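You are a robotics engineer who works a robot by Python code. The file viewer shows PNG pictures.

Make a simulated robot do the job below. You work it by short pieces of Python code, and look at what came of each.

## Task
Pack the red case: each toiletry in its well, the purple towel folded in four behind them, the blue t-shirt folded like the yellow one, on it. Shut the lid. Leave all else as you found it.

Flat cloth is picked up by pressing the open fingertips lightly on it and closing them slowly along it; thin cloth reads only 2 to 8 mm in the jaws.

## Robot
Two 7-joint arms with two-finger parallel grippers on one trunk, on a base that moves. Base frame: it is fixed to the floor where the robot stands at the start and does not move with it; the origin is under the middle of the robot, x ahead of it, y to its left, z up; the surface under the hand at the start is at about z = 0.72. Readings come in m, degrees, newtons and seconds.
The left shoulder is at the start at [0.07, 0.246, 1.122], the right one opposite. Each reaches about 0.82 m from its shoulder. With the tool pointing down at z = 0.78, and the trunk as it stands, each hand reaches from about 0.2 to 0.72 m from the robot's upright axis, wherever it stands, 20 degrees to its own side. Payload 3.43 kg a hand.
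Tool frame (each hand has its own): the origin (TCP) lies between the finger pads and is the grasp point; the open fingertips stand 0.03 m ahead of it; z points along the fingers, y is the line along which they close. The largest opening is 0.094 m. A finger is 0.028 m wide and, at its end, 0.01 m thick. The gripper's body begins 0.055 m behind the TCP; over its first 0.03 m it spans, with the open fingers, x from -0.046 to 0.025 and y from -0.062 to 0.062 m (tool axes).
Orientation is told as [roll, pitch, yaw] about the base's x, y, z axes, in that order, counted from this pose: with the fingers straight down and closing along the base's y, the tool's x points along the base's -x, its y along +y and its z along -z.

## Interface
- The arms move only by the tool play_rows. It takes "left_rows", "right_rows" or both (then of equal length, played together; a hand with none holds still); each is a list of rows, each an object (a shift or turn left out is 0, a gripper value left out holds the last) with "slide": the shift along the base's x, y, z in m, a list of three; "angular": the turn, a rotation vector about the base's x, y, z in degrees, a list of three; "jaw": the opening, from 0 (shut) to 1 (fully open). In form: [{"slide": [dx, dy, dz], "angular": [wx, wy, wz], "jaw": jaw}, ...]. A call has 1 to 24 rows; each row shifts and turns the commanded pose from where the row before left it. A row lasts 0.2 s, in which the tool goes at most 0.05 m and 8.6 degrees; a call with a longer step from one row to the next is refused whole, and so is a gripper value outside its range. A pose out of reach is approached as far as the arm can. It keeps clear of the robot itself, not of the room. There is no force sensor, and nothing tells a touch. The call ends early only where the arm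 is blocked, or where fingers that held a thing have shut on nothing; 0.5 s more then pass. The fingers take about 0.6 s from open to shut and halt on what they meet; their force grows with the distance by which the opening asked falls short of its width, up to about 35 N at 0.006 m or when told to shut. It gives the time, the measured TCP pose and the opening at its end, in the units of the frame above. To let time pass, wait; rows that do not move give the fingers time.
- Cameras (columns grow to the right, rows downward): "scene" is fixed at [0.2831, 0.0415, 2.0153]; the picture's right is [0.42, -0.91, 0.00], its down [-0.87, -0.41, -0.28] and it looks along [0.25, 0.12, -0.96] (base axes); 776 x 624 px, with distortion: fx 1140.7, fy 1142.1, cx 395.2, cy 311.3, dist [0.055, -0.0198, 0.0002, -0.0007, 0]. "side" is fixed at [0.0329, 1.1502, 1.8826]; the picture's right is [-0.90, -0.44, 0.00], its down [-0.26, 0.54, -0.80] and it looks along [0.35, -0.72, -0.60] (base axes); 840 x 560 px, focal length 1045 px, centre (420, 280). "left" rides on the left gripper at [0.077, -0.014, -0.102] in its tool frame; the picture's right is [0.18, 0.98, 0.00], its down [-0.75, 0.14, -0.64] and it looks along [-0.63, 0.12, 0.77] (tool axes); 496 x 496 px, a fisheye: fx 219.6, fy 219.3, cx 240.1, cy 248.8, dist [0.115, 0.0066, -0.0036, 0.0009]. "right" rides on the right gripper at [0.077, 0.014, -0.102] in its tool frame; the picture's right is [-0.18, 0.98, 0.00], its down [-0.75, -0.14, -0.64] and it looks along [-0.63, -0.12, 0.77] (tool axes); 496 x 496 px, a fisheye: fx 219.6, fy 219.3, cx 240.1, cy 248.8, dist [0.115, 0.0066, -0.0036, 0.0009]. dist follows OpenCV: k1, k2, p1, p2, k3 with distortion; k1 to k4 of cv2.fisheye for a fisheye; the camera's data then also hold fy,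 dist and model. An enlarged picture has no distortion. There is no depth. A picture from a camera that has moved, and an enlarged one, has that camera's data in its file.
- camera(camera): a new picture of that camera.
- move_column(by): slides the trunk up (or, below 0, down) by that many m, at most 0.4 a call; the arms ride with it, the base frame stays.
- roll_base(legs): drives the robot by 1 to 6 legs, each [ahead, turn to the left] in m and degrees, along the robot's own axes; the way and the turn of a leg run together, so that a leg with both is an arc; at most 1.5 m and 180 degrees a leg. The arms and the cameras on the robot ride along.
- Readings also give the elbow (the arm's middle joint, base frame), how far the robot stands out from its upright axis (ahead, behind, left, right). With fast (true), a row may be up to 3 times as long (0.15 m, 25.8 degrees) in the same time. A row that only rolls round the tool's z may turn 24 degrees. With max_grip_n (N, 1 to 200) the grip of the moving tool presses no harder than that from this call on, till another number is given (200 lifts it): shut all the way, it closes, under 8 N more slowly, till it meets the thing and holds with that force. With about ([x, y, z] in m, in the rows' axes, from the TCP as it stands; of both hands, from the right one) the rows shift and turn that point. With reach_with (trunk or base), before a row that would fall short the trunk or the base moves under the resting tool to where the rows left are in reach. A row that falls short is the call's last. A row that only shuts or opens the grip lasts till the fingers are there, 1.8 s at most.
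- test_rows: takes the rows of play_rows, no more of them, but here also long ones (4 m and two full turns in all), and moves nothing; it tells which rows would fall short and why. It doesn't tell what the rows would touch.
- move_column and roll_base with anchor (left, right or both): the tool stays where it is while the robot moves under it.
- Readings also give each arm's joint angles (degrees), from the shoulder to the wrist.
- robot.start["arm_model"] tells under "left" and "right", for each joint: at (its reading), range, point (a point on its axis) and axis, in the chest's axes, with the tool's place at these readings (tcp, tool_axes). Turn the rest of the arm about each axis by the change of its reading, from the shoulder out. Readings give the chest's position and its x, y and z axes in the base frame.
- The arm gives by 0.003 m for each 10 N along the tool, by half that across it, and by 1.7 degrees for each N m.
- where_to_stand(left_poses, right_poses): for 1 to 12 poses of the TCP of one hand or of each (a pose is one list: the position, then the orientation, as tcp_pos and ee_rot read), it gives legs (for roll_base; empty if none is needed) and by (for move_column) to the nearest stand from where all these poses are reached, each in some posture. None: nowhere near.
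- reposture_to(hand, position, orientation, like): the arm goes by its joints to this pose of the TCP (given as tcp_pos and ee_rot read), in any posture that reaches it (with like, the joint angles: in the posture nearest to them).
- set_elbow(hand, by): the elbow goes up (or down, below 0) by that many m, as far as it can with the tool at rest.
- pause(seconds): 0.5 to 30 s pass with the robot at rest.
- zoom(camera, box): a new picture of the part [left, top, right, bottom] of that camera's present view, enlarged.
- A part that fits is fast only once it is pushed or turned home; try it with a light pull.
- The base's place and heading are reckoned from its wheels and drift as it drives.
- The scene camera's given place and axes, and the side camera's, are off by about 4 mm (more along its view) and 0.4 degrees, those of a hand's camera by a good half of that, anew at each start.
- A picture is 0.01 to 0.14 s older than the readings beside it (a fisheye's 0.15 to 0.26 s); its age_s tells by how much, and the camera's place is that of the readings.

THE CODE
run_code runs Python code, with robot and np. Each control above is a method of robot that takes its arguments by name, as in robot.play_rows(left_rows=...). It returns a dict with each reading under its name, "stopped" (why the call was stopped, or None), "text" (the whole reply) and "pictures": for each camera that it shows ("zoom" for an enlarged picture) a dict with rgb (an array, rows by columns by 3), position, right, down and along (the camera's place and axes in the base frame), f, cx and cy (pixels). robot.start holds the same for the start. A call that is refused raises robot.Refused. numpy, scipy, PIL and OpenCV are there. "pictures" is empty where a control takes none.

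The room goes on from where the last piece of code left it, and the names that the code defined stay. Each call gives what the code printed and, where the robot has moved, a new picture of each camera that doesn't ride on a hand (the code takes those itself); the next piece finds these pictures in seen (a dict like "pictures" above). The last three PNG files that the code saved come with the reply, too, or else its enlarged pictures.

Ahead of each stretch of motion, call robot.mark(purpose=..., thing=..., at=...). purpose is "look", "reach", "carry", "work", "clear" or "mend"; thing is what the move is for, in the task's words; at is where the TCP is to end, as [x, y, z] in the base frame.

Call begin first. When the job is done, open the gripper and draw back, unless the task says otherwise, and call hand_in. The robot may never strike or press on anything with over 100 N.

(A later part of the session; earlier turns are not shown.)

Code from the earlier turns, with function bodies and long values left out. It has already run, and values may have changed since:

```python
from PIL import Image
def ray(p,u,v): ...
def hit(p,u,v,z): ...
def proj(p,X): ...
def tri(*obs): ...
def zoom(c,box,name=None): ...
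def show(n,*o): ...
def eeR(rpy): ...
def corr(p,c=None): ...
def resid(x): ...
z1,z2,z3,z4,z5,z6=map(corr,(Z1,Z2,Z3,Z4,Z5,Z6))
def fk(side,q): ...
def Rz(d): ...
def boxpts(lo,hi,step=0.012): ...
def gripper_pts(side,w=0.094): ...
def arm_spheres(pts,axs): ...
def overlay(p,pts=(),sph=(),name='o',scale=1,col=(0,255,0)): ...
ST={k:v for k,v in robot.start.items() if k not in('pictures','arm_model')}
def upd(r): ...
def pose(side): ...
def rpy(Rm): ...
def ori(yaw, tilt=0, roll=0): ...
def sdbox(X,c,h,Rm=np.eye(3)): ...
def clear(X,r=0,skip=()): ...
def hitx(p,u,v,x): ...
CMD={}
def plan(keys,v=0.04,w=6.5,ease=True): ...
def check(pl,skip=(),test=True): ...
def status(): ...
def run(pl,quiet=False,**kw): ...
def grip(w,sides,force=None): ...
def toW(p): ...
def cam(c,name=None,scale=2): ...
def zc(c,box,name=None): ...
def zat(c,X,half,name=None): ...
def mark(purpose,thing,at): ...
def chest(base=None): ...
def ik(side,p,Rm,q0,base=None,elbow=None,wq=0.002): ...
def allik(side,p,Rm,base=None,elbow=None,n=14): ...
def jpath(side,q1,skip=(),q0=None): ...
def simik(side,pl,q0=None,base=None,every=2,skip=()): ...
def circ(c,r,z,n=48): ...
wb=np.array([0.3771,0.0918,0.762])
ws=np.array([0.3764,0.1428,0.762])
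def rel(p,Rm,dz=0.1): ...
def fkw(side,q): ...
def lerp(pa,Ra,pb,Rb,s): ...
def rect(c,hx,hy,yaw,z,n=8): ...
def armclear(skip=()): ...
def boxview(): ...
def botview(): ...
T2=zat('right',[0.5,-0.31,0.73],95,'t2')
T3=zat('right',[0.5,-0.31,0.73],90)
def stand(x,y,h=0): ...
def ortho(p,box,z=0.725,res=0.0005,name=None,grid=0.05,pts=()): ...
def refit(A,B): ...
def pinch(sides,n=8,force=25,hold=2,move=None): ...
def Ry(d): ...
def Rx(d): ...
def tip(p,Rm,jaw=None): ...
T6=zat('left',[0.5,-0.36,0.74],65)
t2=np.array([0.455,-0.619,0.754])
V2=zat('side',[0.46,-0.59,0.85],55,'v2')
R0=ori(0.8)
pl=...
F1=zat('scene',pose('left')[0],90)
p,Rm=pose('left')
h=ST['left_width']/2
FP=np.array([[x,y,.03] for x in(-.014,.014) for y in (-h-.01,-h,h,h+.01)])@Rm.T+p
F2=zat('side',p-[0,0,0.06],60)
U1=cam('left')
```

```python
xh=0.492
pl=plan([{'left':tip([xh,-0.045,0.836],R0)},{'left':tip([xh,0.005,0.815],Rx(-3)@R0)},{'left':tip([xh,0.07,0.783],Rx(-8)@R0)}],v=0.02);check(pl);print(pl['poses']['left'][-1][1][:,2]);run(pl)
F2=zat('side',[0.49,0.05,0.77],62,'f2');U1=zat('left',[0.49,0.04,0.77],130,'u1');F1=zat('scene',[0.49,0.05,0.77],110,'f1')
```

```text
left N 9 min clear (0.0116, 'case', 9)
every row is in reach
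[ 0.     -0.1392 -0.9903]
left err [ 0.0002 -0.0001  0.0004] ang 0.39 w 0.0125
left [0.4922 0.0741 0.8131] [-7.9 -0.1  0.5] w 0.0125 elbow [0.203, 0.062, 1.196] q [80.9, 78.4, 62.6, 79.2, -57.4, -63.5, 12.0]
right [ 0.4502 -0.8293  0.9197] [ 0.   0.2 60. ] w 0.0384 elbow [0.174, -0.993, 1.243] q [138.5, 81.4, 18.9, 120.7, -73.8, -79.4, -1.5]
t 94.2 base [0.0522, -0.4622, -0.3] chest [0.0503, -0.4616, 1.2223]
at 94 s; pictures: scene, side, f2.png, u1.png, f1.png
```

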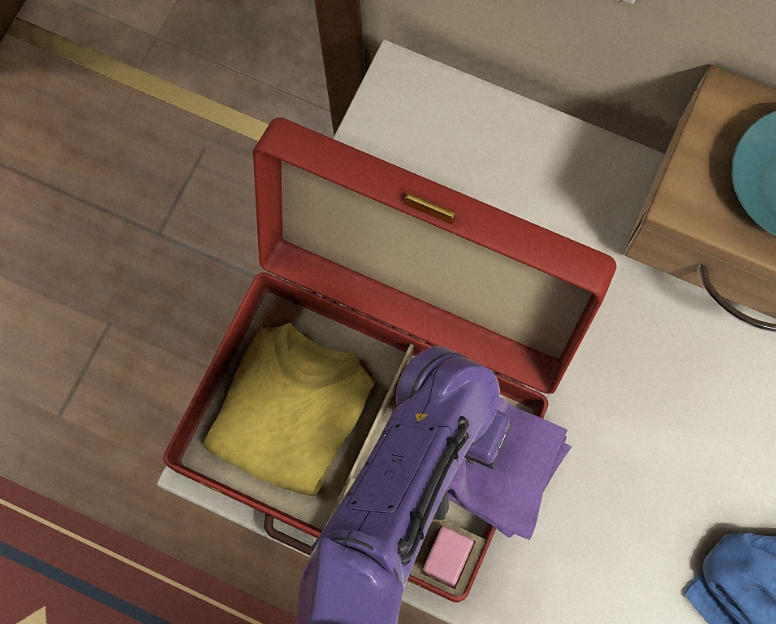

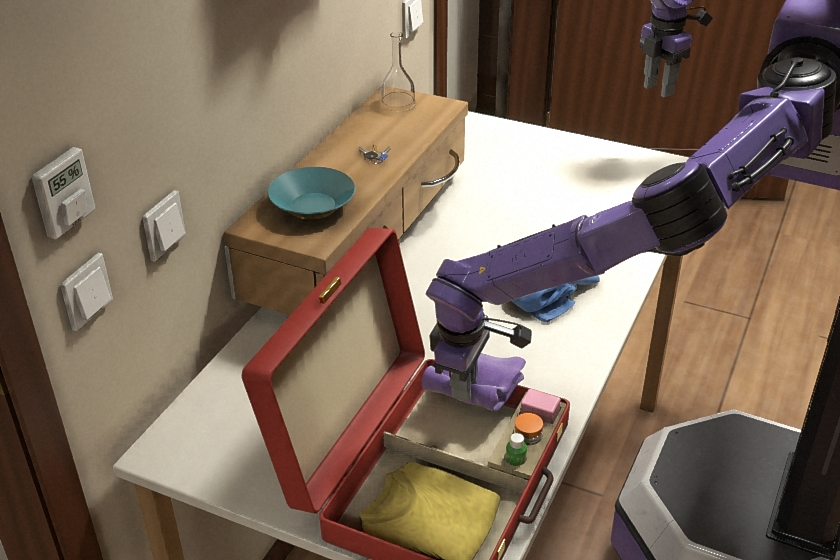

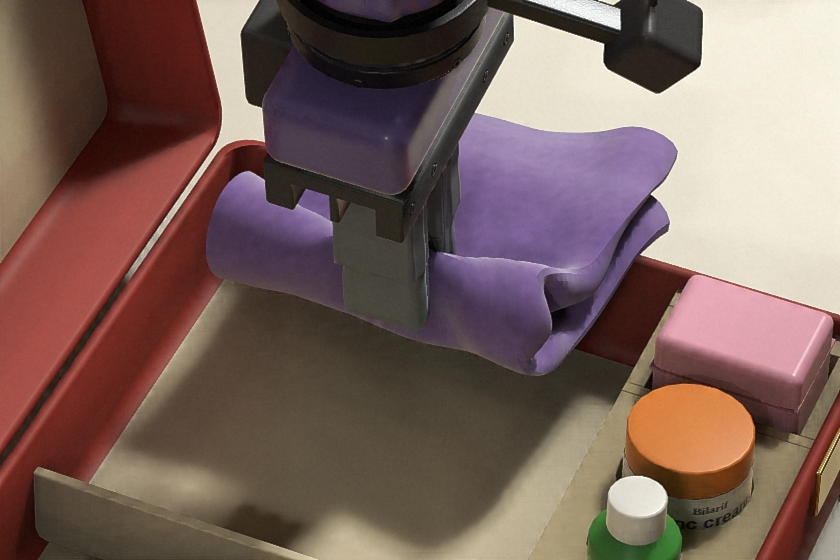

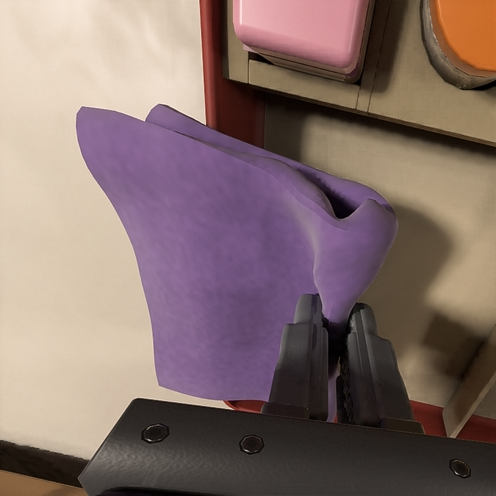

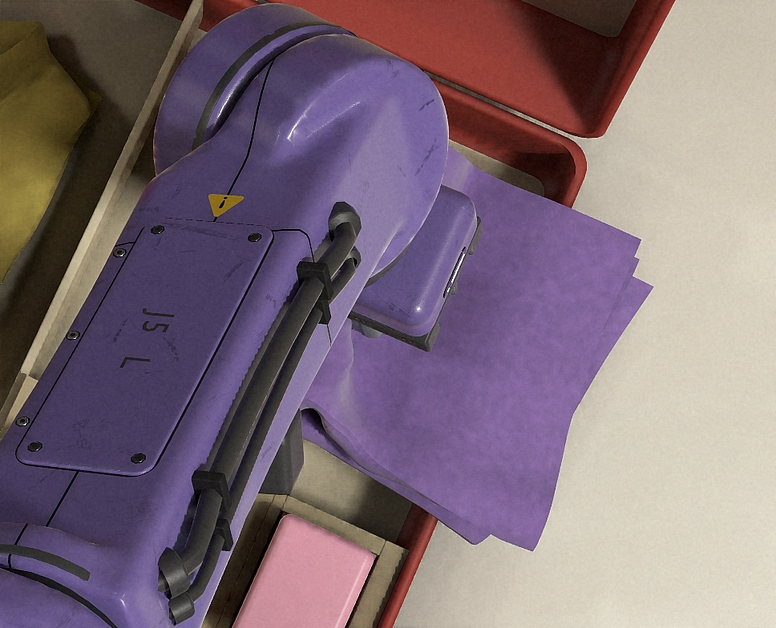

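```python
print([hit(F1,u,v,0.785) for u,v in[(532,550),(653,287),(641,241),(305,410)]])
xh=0.495
pl=plan([{'left':tip([xh,0.11,0.764],Rx(-12)@R0)},{'left':tip([xh,0.134,0.745],Rx(-15)@R0)}],v=0.014);check(pl,skip=('case',));run(pl)
F2=zat('side',[0.49,0.08,0.76],62,'f2');U1=zat('left',[0.49,0.09,0.75],140,'u1');F1=zat('scene',[0.49,0.08,0.76],110,'f1')
```

```text
[array([ 0.4304, -0.0343,  0.785 ]), array([ 0.5409, -0.0363,  0.785 ]), array([ 0.5553, -0.0252,  0.785 ]), array([0.4412, 0.0642, 0.785 ])]
left N 6 min clear (0.0224, 'table', 6)
every row is in reach
left err [ 0.0006 -0.0001  0.0002] ang 0.15 w 0.0117
left [0.4956 0.1417 0.7742] [-14.9   0.1   0.8] w 0.0117 elbow [0.249, 0.037, 1.155] q [66.9, 65.7, 65.7, 46.2, -27.1, -69.7, -15.6]
right [ 0.4502 -0.8294  0.9197] [ 0.   0.2 60. ] w 0.0384 elbow [0.174, -0.993, 1.243] q [138.5, 81.4, 18.9, 120.7, -73.8, -79.4, -1.5]
t 96.1 base [0.0522, -0.4622, -0.3] chest [0.0503, -0.4617, 1.2223]
at 96 s; pictures: scene, side, f2.png, u1.png, f1.png
```

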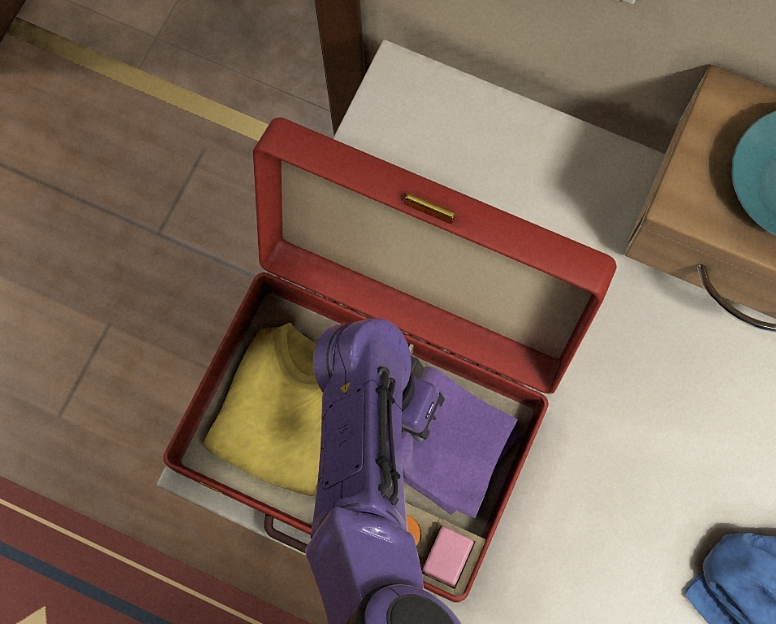

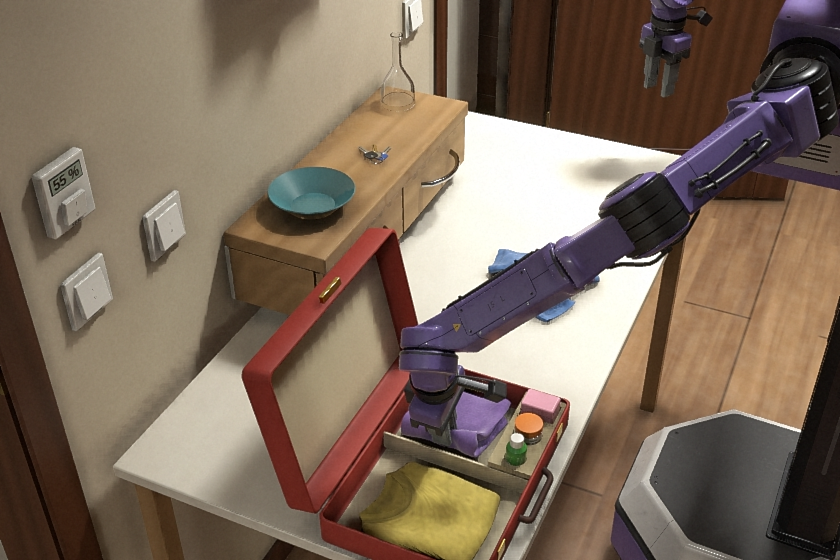

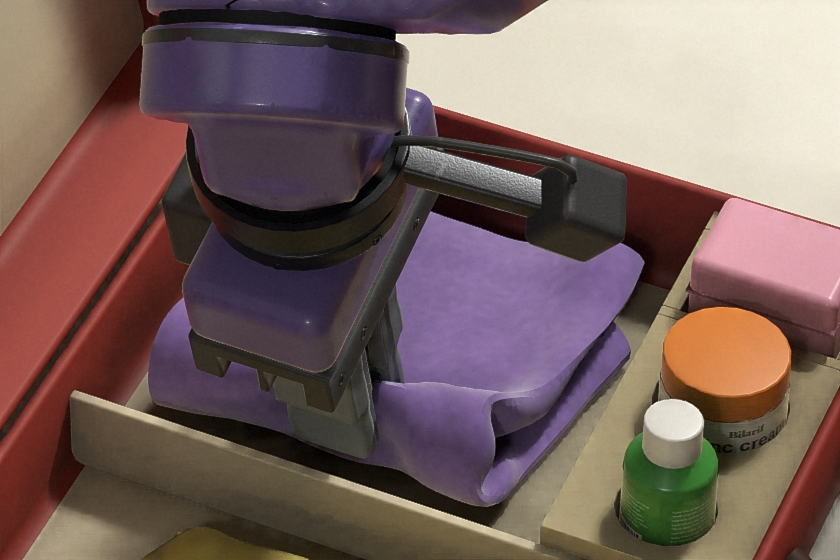

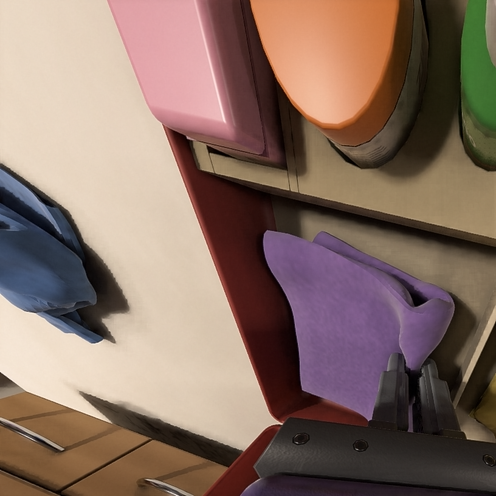

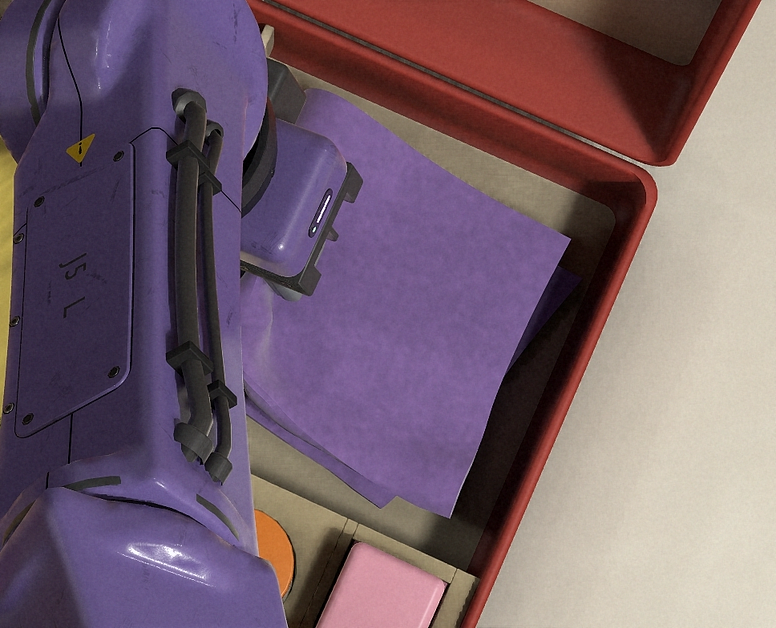

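```python
c0=CMD['left'][0];d=-CMD['left'][1][:,2]
mark('clear','purple towel',c0+d*0.06)
run(plan([{'left':(c0+d*0.002,None,0.025),'n':3},{'left':(c0+d*0.02+[0,-0.002,0],None,0.03),'n':2},{'left':(c0+[0,0.005,0.06],Rx(-8)@R0,0.035),'n':2},{'left':([0.47,0.04,0.90],ori(0),0.04)},{'left':([0.46,-0.10,0.93],ori(-15),0.04)}]))
F2=zat('side',[0.49,0.08,0.76],62,'f2');U1=zat('left',[0.49,0.09,0.75],70,'u1');F1=zat('scene',[0.49,0.08,0.76],110,'f1')
```

```text
left err [-0.0002  0.0004  0.0003] ang 0.22 w 0.0397
left [ 0.4598 -0.0996  0.9303] [  0.2  -0.1 -15. ] w 0.0397 elbow [0.176, 0.07, 1.217] q [99.5, 84.8, 62.0, 122.2, -73.8, -88.1, 49.8]
right [ 0.4502 -0.8295  0.9197] [ 0.   0.2 60. ] w 0.0384 elbow [0.174, -0.993, 1.243] q [138.4, 81.3, 18.9, 120.7, -73.8, -79.4, -1.5]
t 99.9 base [0.0522, -0.4622, -0.3] chest [0.0503, -0.4618, 1.2223]
at 100 s; pictures: scene, side, f2.png, u1.png, f1.png
```

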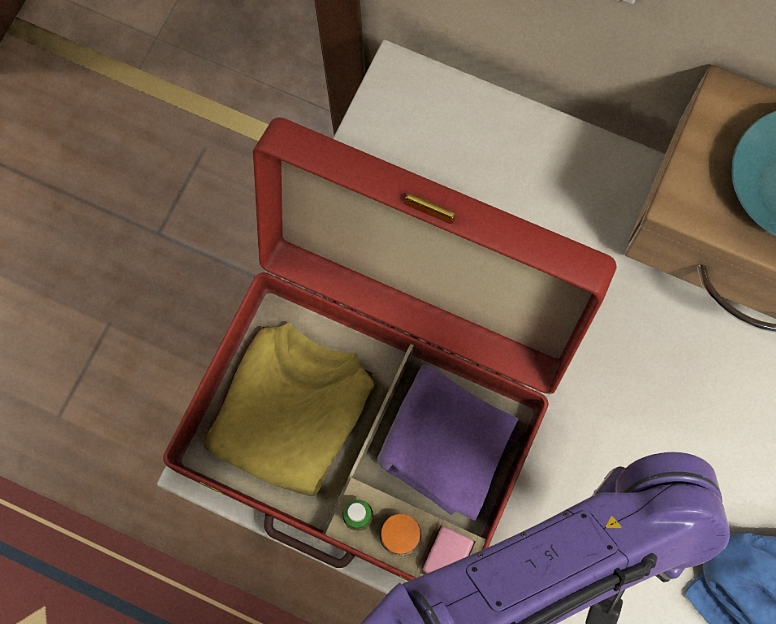

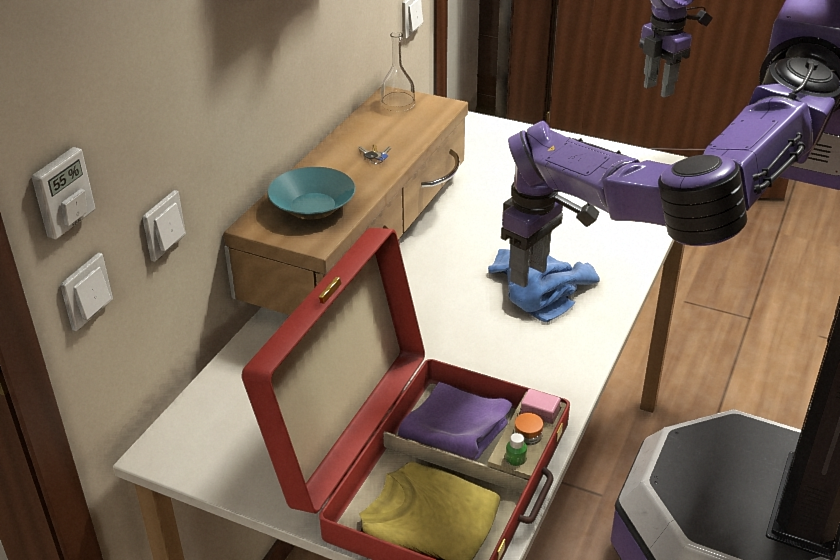

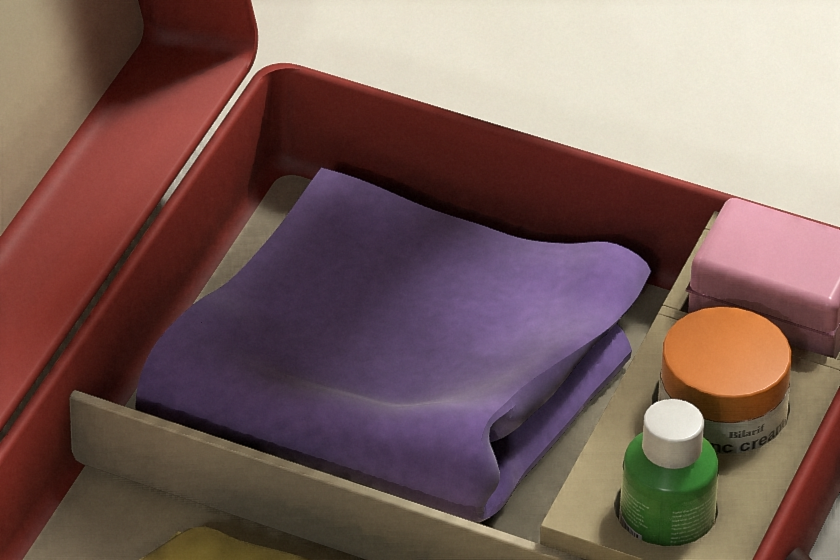

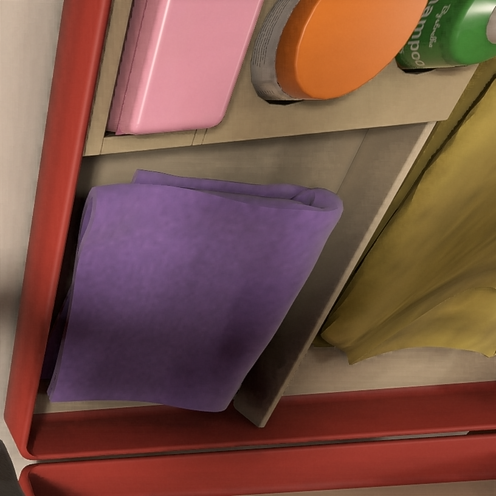

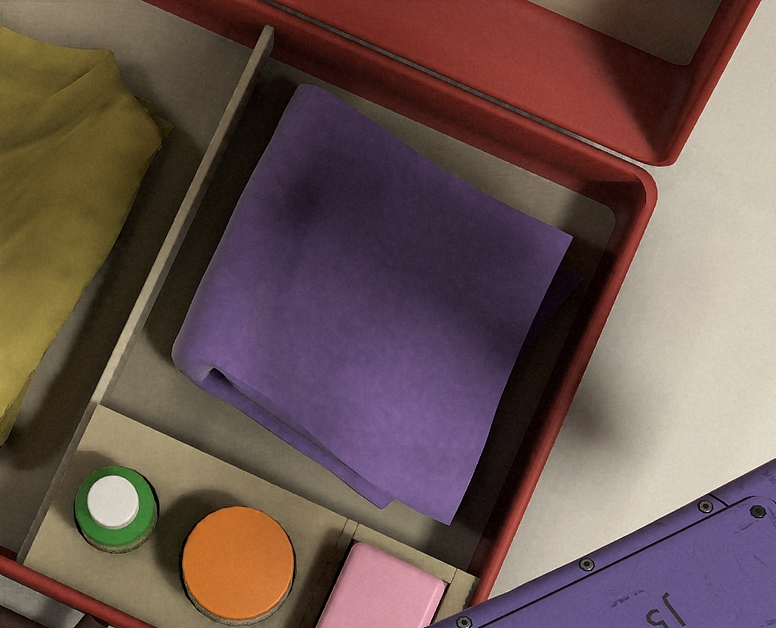

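```python
t3=lambda u,v:(T3,u/2,v/2);t6=lambda u,v:(T6,u/2,v/2)
show('cornerA',t3(618,157),t6(368,260))
show('A2',t3(603,222),t6(395,305))
show('A3',t3(570,237),t6(385,370))
show('zig1',t3(636,440),t6(565,397))
show('zig2',t3(374,464),t6(340,617))
show('low',t3(532,440),t6(345,450))
show('low2',t3(486,412),t6(327,490))
show('Btip',t3(143,495),t6(52,705))
show('C1',t3(817,872),t6(982,412))
show('C2',t3(815,642),t6(805,270))
box=(0.36,0.66,-0.48,-0.18)
Image.fromarray(np.hstack([ortho(T3,box,z=0.745,res=0.0004),ortho(T2,box,z=0.745,res=0.0004)])).save('o1.png')
```

```text
cornerA [ 0.4455 -0.403   0.727 ] [0.0033, 0.0033]
A2 [ 0.4534 -0.3931  0.7317] [0.0033, 0.0033]
A3 [ 0.4635 -0.3916  0.7393] [0.0007, 0.0007]
zig1 [ 0.4628 -0.3518  0.7458] [0.0017, 0.0017]
zig2 [ 0.529  -0.3637  0.7563] [0.0025, 0.0025]
low [ 0.4975 -0.3608  0.722 ] [0.0029, 0.0029]
low2 [ 0.504  -0.3686  0.7321] [0.0021, 0.0021]
Btip [ 0.6168 -0.378   0.7217] [0.0056, 0.0056]
C1 [ 0.4594 -0.2136  0.7279] [0.0011, 0.0011]
C2 [ 0.4344 -0.2898  0.7207] [0.002, 0.002]
at 100 s; pictures: o1.png
```

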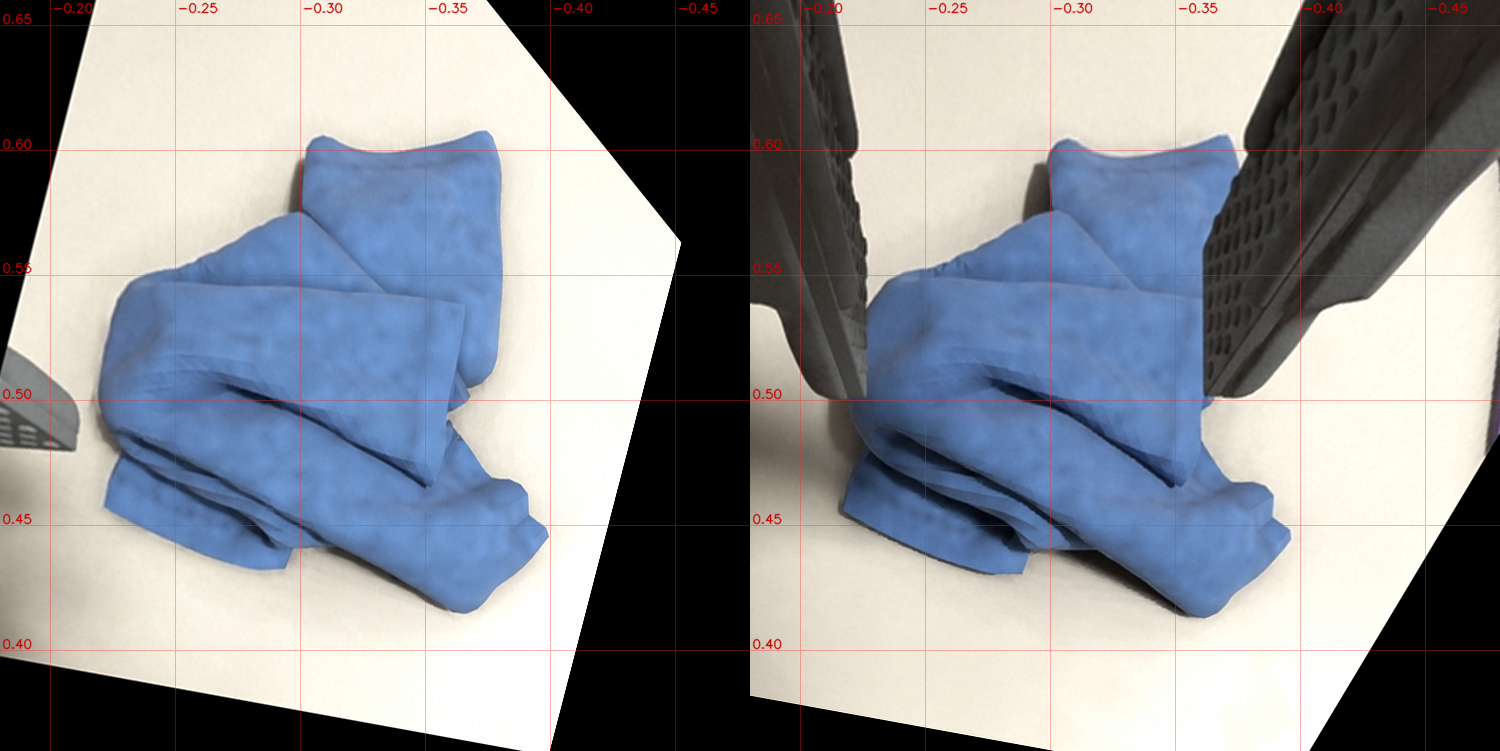

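```python
mark('reach','blue t-shirt',[0.445,-0.39,0.752])
pl=plan([{'right':([0.48,-0.60,0.86],ori(80,10),0.04),'left':([0.50,-0.18,0.91],ori(-45),0.04)},{'right':([0.485,-0.46,0.80],ori(90,20),0.04),'left':([0.53,-0.24,0.89],ori(-70),0.04)}]);check(pl);run(pl)
def big(p,n): Image.fromarray(p['rgb']).resize((992,992),Image.LANCZOS).save(n+'.png');return p
G1=big(zat('right',[0.485,-0.375,0.74],62),'g1');G2=big(zat('right',[0.51,-0.365,0.74],36),'g2');G3=big(zat('right',[0.455,-0.385,0.735],36),'g3')
```

```text
left N 11 min clear (0.1383, 'lid', 2)
right N 11 min clear (0.047, 'table', 11)
every row is in reach
left err [ 0.0005 -0.0002  0.0003] ang 0.22 w 0.0397
right err [0.0002 0.0012 0.0002] ang 0.18 w 0.0384
left [ 0.5305 -0.2402  0.8903] [ -0.2   0.1 -70. ] w 0.0397 elbow [0.323, -0.006, 1.211] q [90.5, 51.7, 66.2, 106.8, -73.9, -80.1, 9.7]
right [ 0.4852 -0.4588  0.8002] [  0.1 -19.9  90.1] w 0.0384 elbow [0.399, -0.782, 1.189] q [87.1, 19.1, 52.1, 95.7, -81.8, -37.5, -5.6]
t 102.6 base [0.0522, -0.4622, -0.3] chest [0.0503, -0.4617, 1.2216]
at 103 s; pictures: scene, side, g1.png, g2.png, g3.png
```

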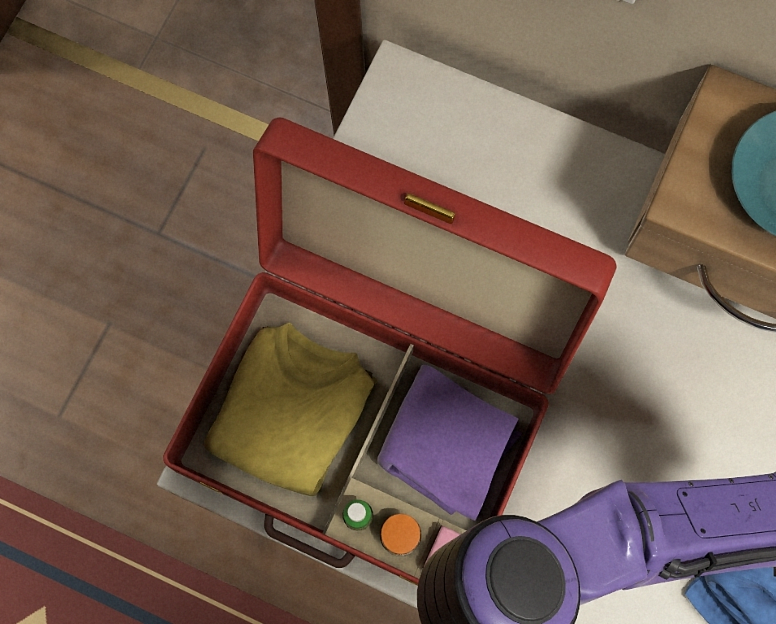

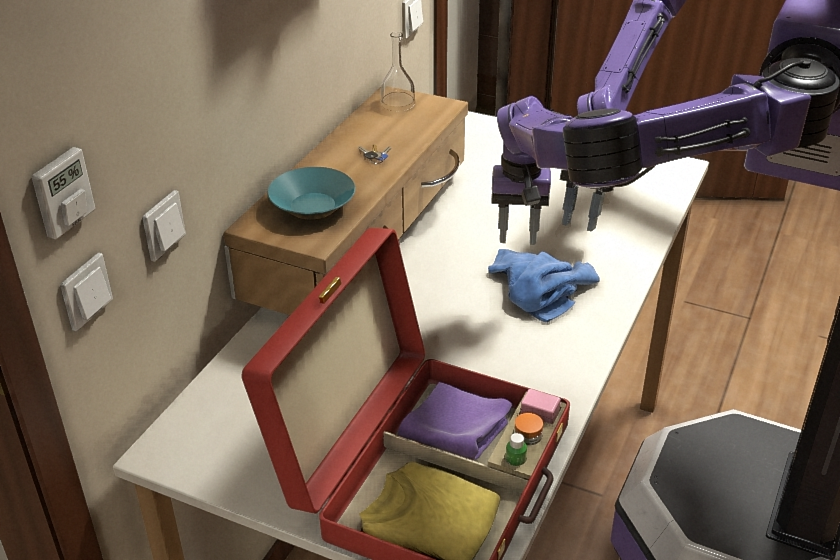

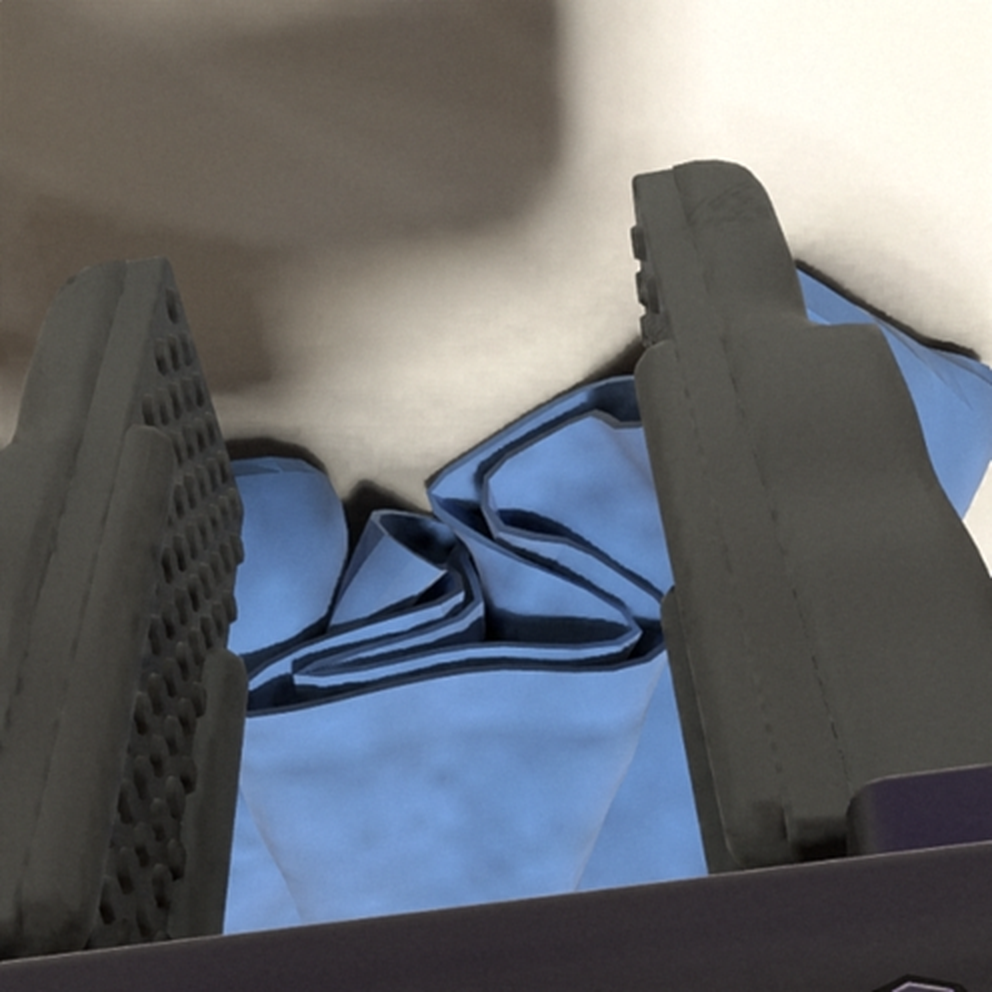

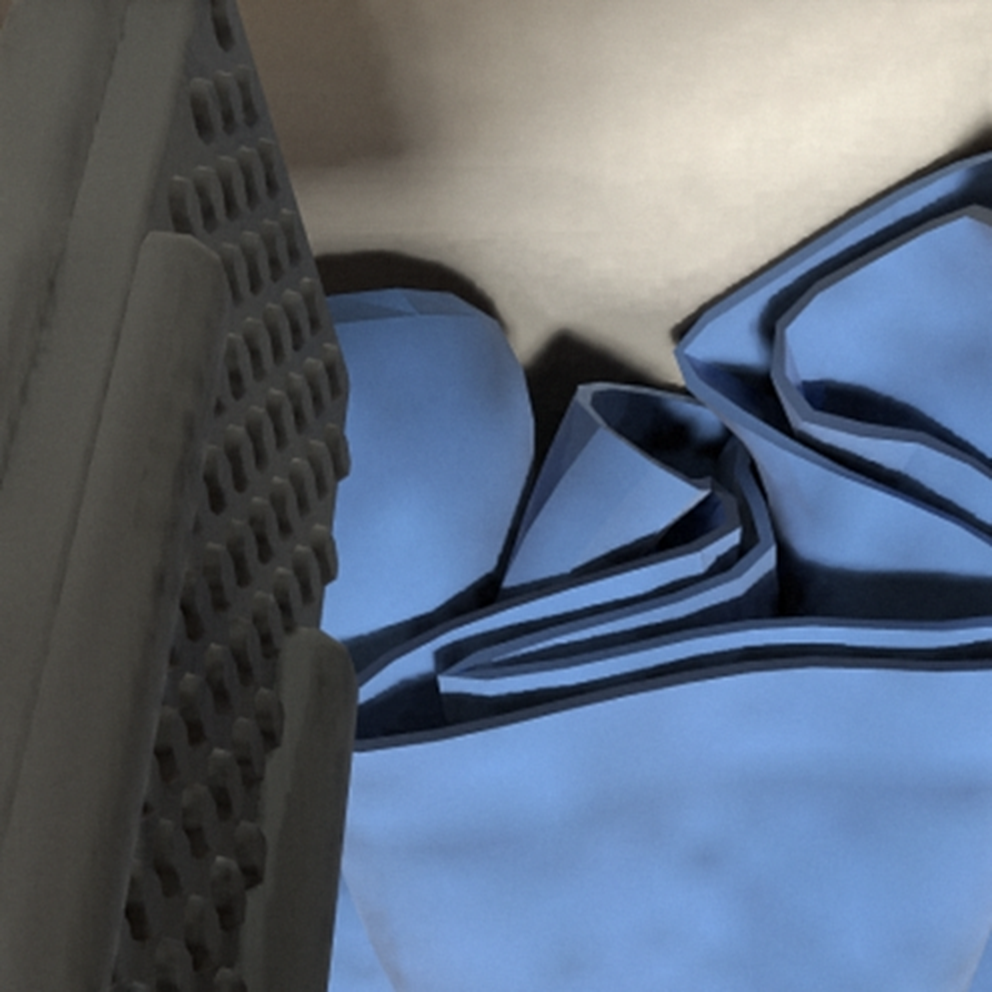

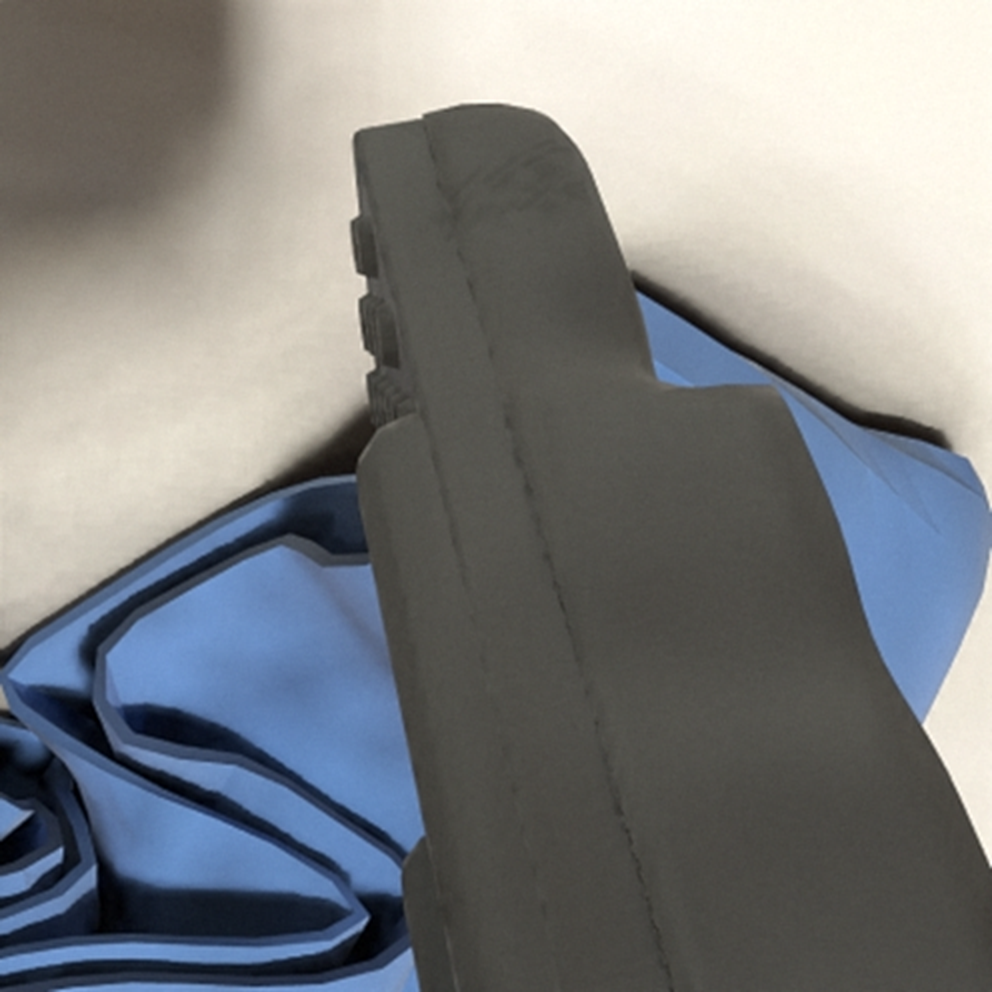

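```python
status()
G4=big(zat('left',[0.5,-0.32,0.74],85),'g4')
gA=np.array([0.4485,-0.3815,0.7515])
mark('reach','blue t-shirt',gA)
pl=plan([{'right':(gA+[0.004,-0.012,0.035],ori(45,3),0.04)},{'right':(gA,ori(41),0.04),'n':3.5}]);check(pl);run(pl)
G1=big(zat('right',gA-[0,0,0.025],100),'g1');V2=zat('side',[0.47,-0.35,0.75],50,'v2')
```

```text
left [ 0.5305 -0.2402  0.8903] [ -0.2   0.1 -70. ] w 0.0397 elbow [0.323, -0.006, 1.211] q [90.5, 51.7, 66.2, 106.8, -73.9, -80.1, 9.7]
right [ 0.4852 -0.4588  0.8002] [  0.1 -19.9  90.1] w 0.0384 elbow [0.399, -0.782, 1.189] q [87.1, 19.1, 52.1, 95.7, -81.8, -37.5, -5.6]
t 102.6 base [0.0522, -0.4622, -0.3] chest [0.0503, -0.4617, 1.2216]
right N 12 min clear (0.0015, 'table', 12)
every row is in reach
right err [0.0003 0.     0.002 ] ang 0.42 w 0.0384
left [ 0.5298 -0.2403  0.8906] [ -0.1   0.1 -69.9] w 0.0397 elbow [0.323, -0.006, 1.212] q [90.4, 51.7, 66.2, 106.8, -74.1, -79.9, 9.8]
right [ 0.4488 -0.3815  0.7535] [ 0.4  0.  40.9] w 0.0384 elbow [0.396, -0.634, 1.169] q [83.3, -10.7, 46.2, 75.8, -71.0, -54.7, 60.5]
t 105.4 base [0.0522, -0.4622, -0.3] chest [0.0495, -0.4621, 1.2225]
at 105 s; pictures: scene, side, g4.png, g1.png, v2.png
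```

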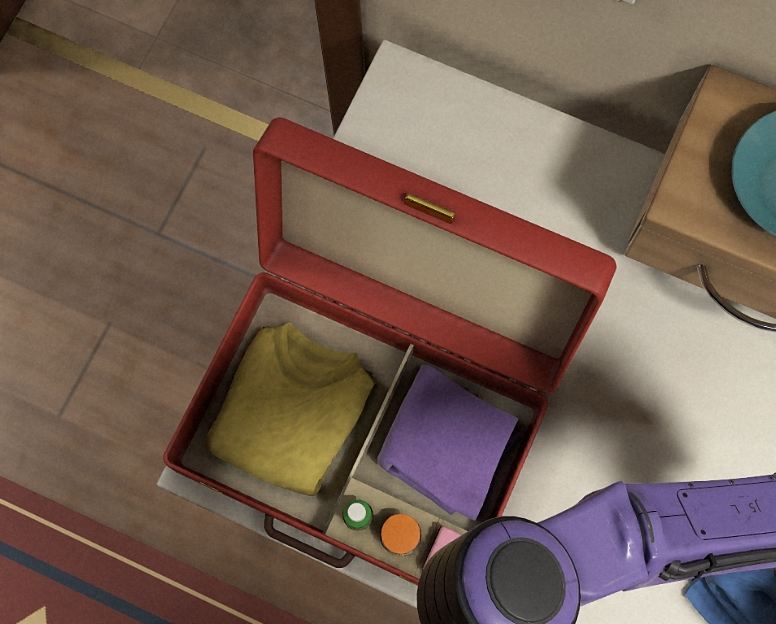

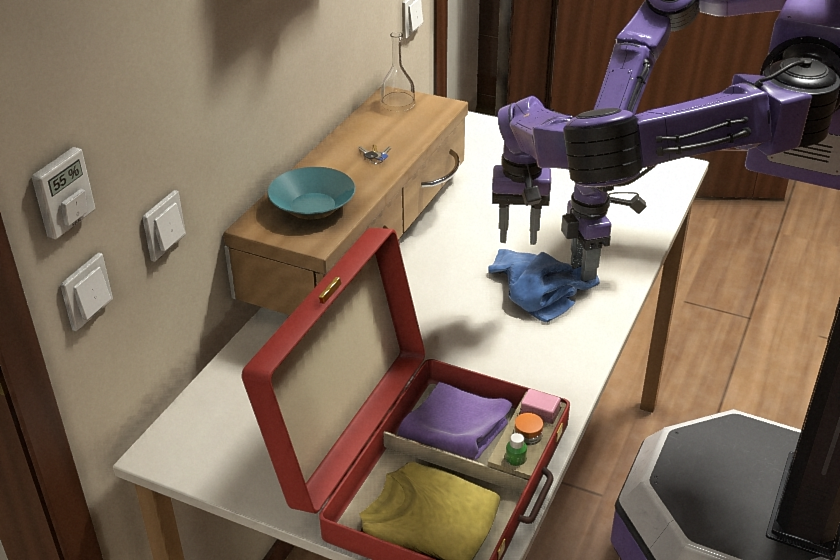

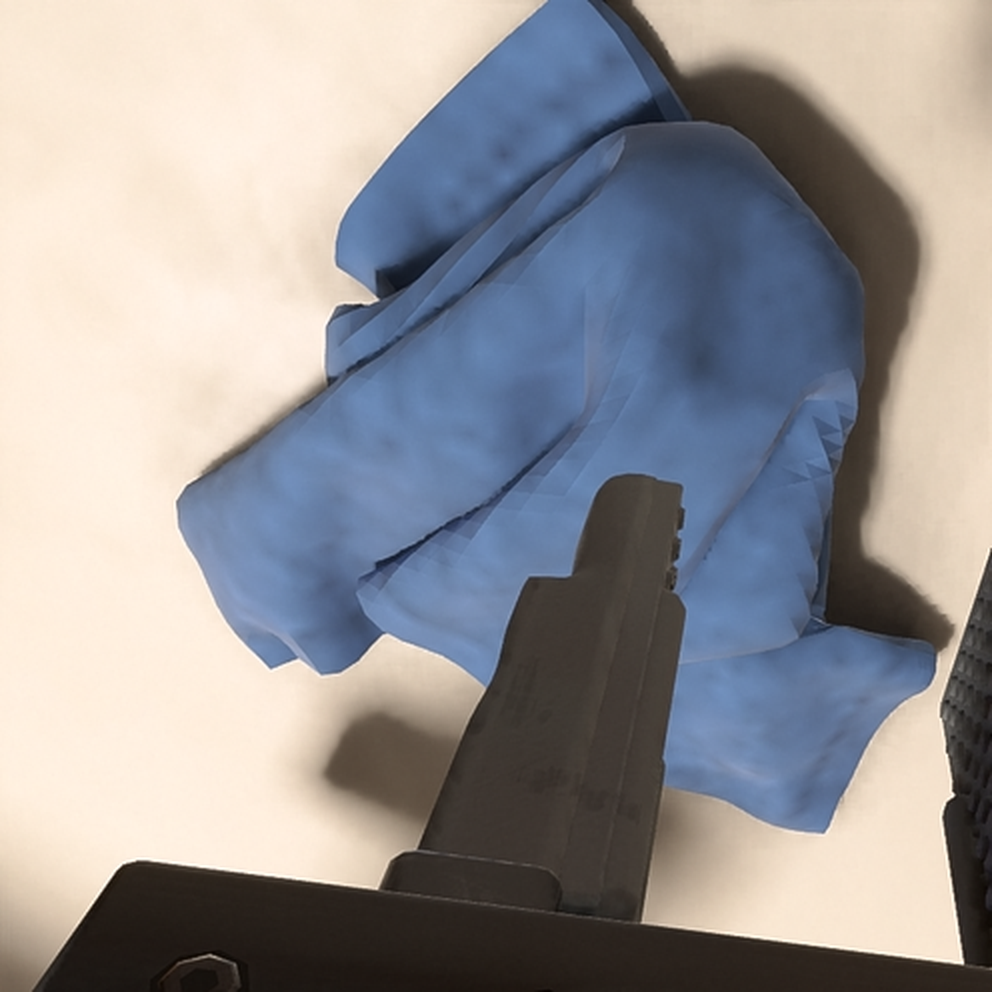

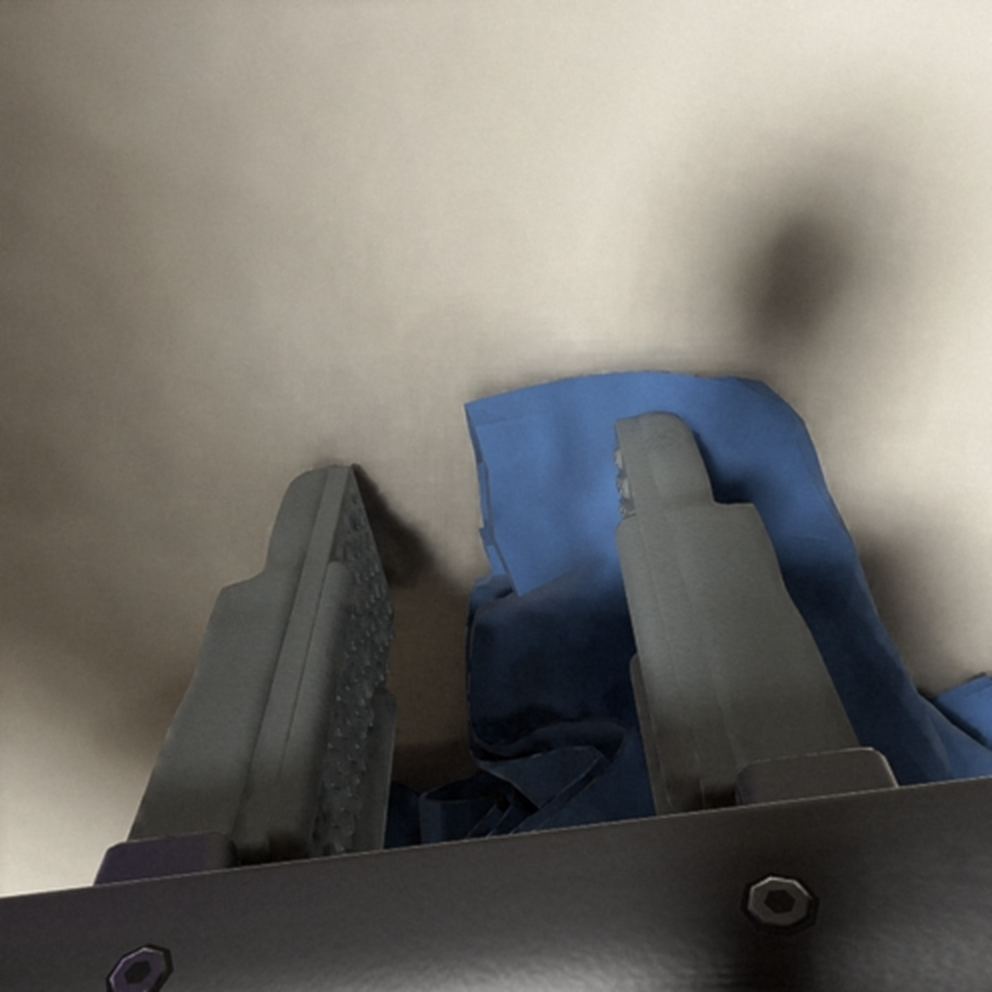

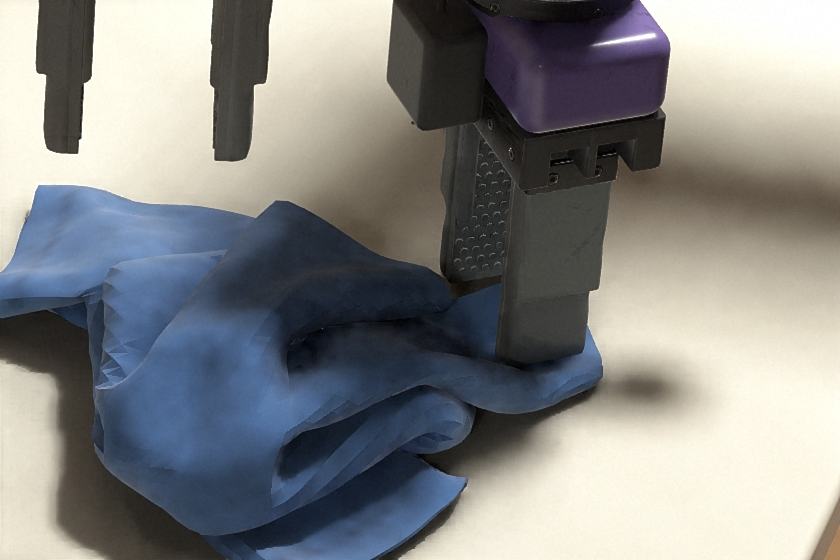

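```python
c0,Rc0=CMD['right'];piv=c0+Rc0@[0,0.022,0.03]
for sgn in (1,-1):
    Rn=Rc0@Rx(3.5*sgn);pn=piv-Rn@[0,0.022,0.03]
    if (pn+Rn@[0,-0.022,0.03])[2]<piv[2]: break
print(sgn,pn,pn+Rn@[0,-0.022,0.03])
mark('work','blue t-shirt',pn)
run(plan([{'right':(pn,Rn),'n':1}]),quiet=True)
pinch(['right'],n=7,force=30)
G1=big(zat('right',gA-[0,0,0.025],100),'g1');V2=zat('side',[0.47,-0.35,0.75],50,'v2')
```

```text
-1 [ 0.4497 -0.3829  0.7501] [ 0.4629 -0.398   0.7188]
pinch None [(0.0032, array([ 0.4498, -0.3816,  0.7528]))]
at 109 s; pictures: scene, side, g1.png, v2.png
```

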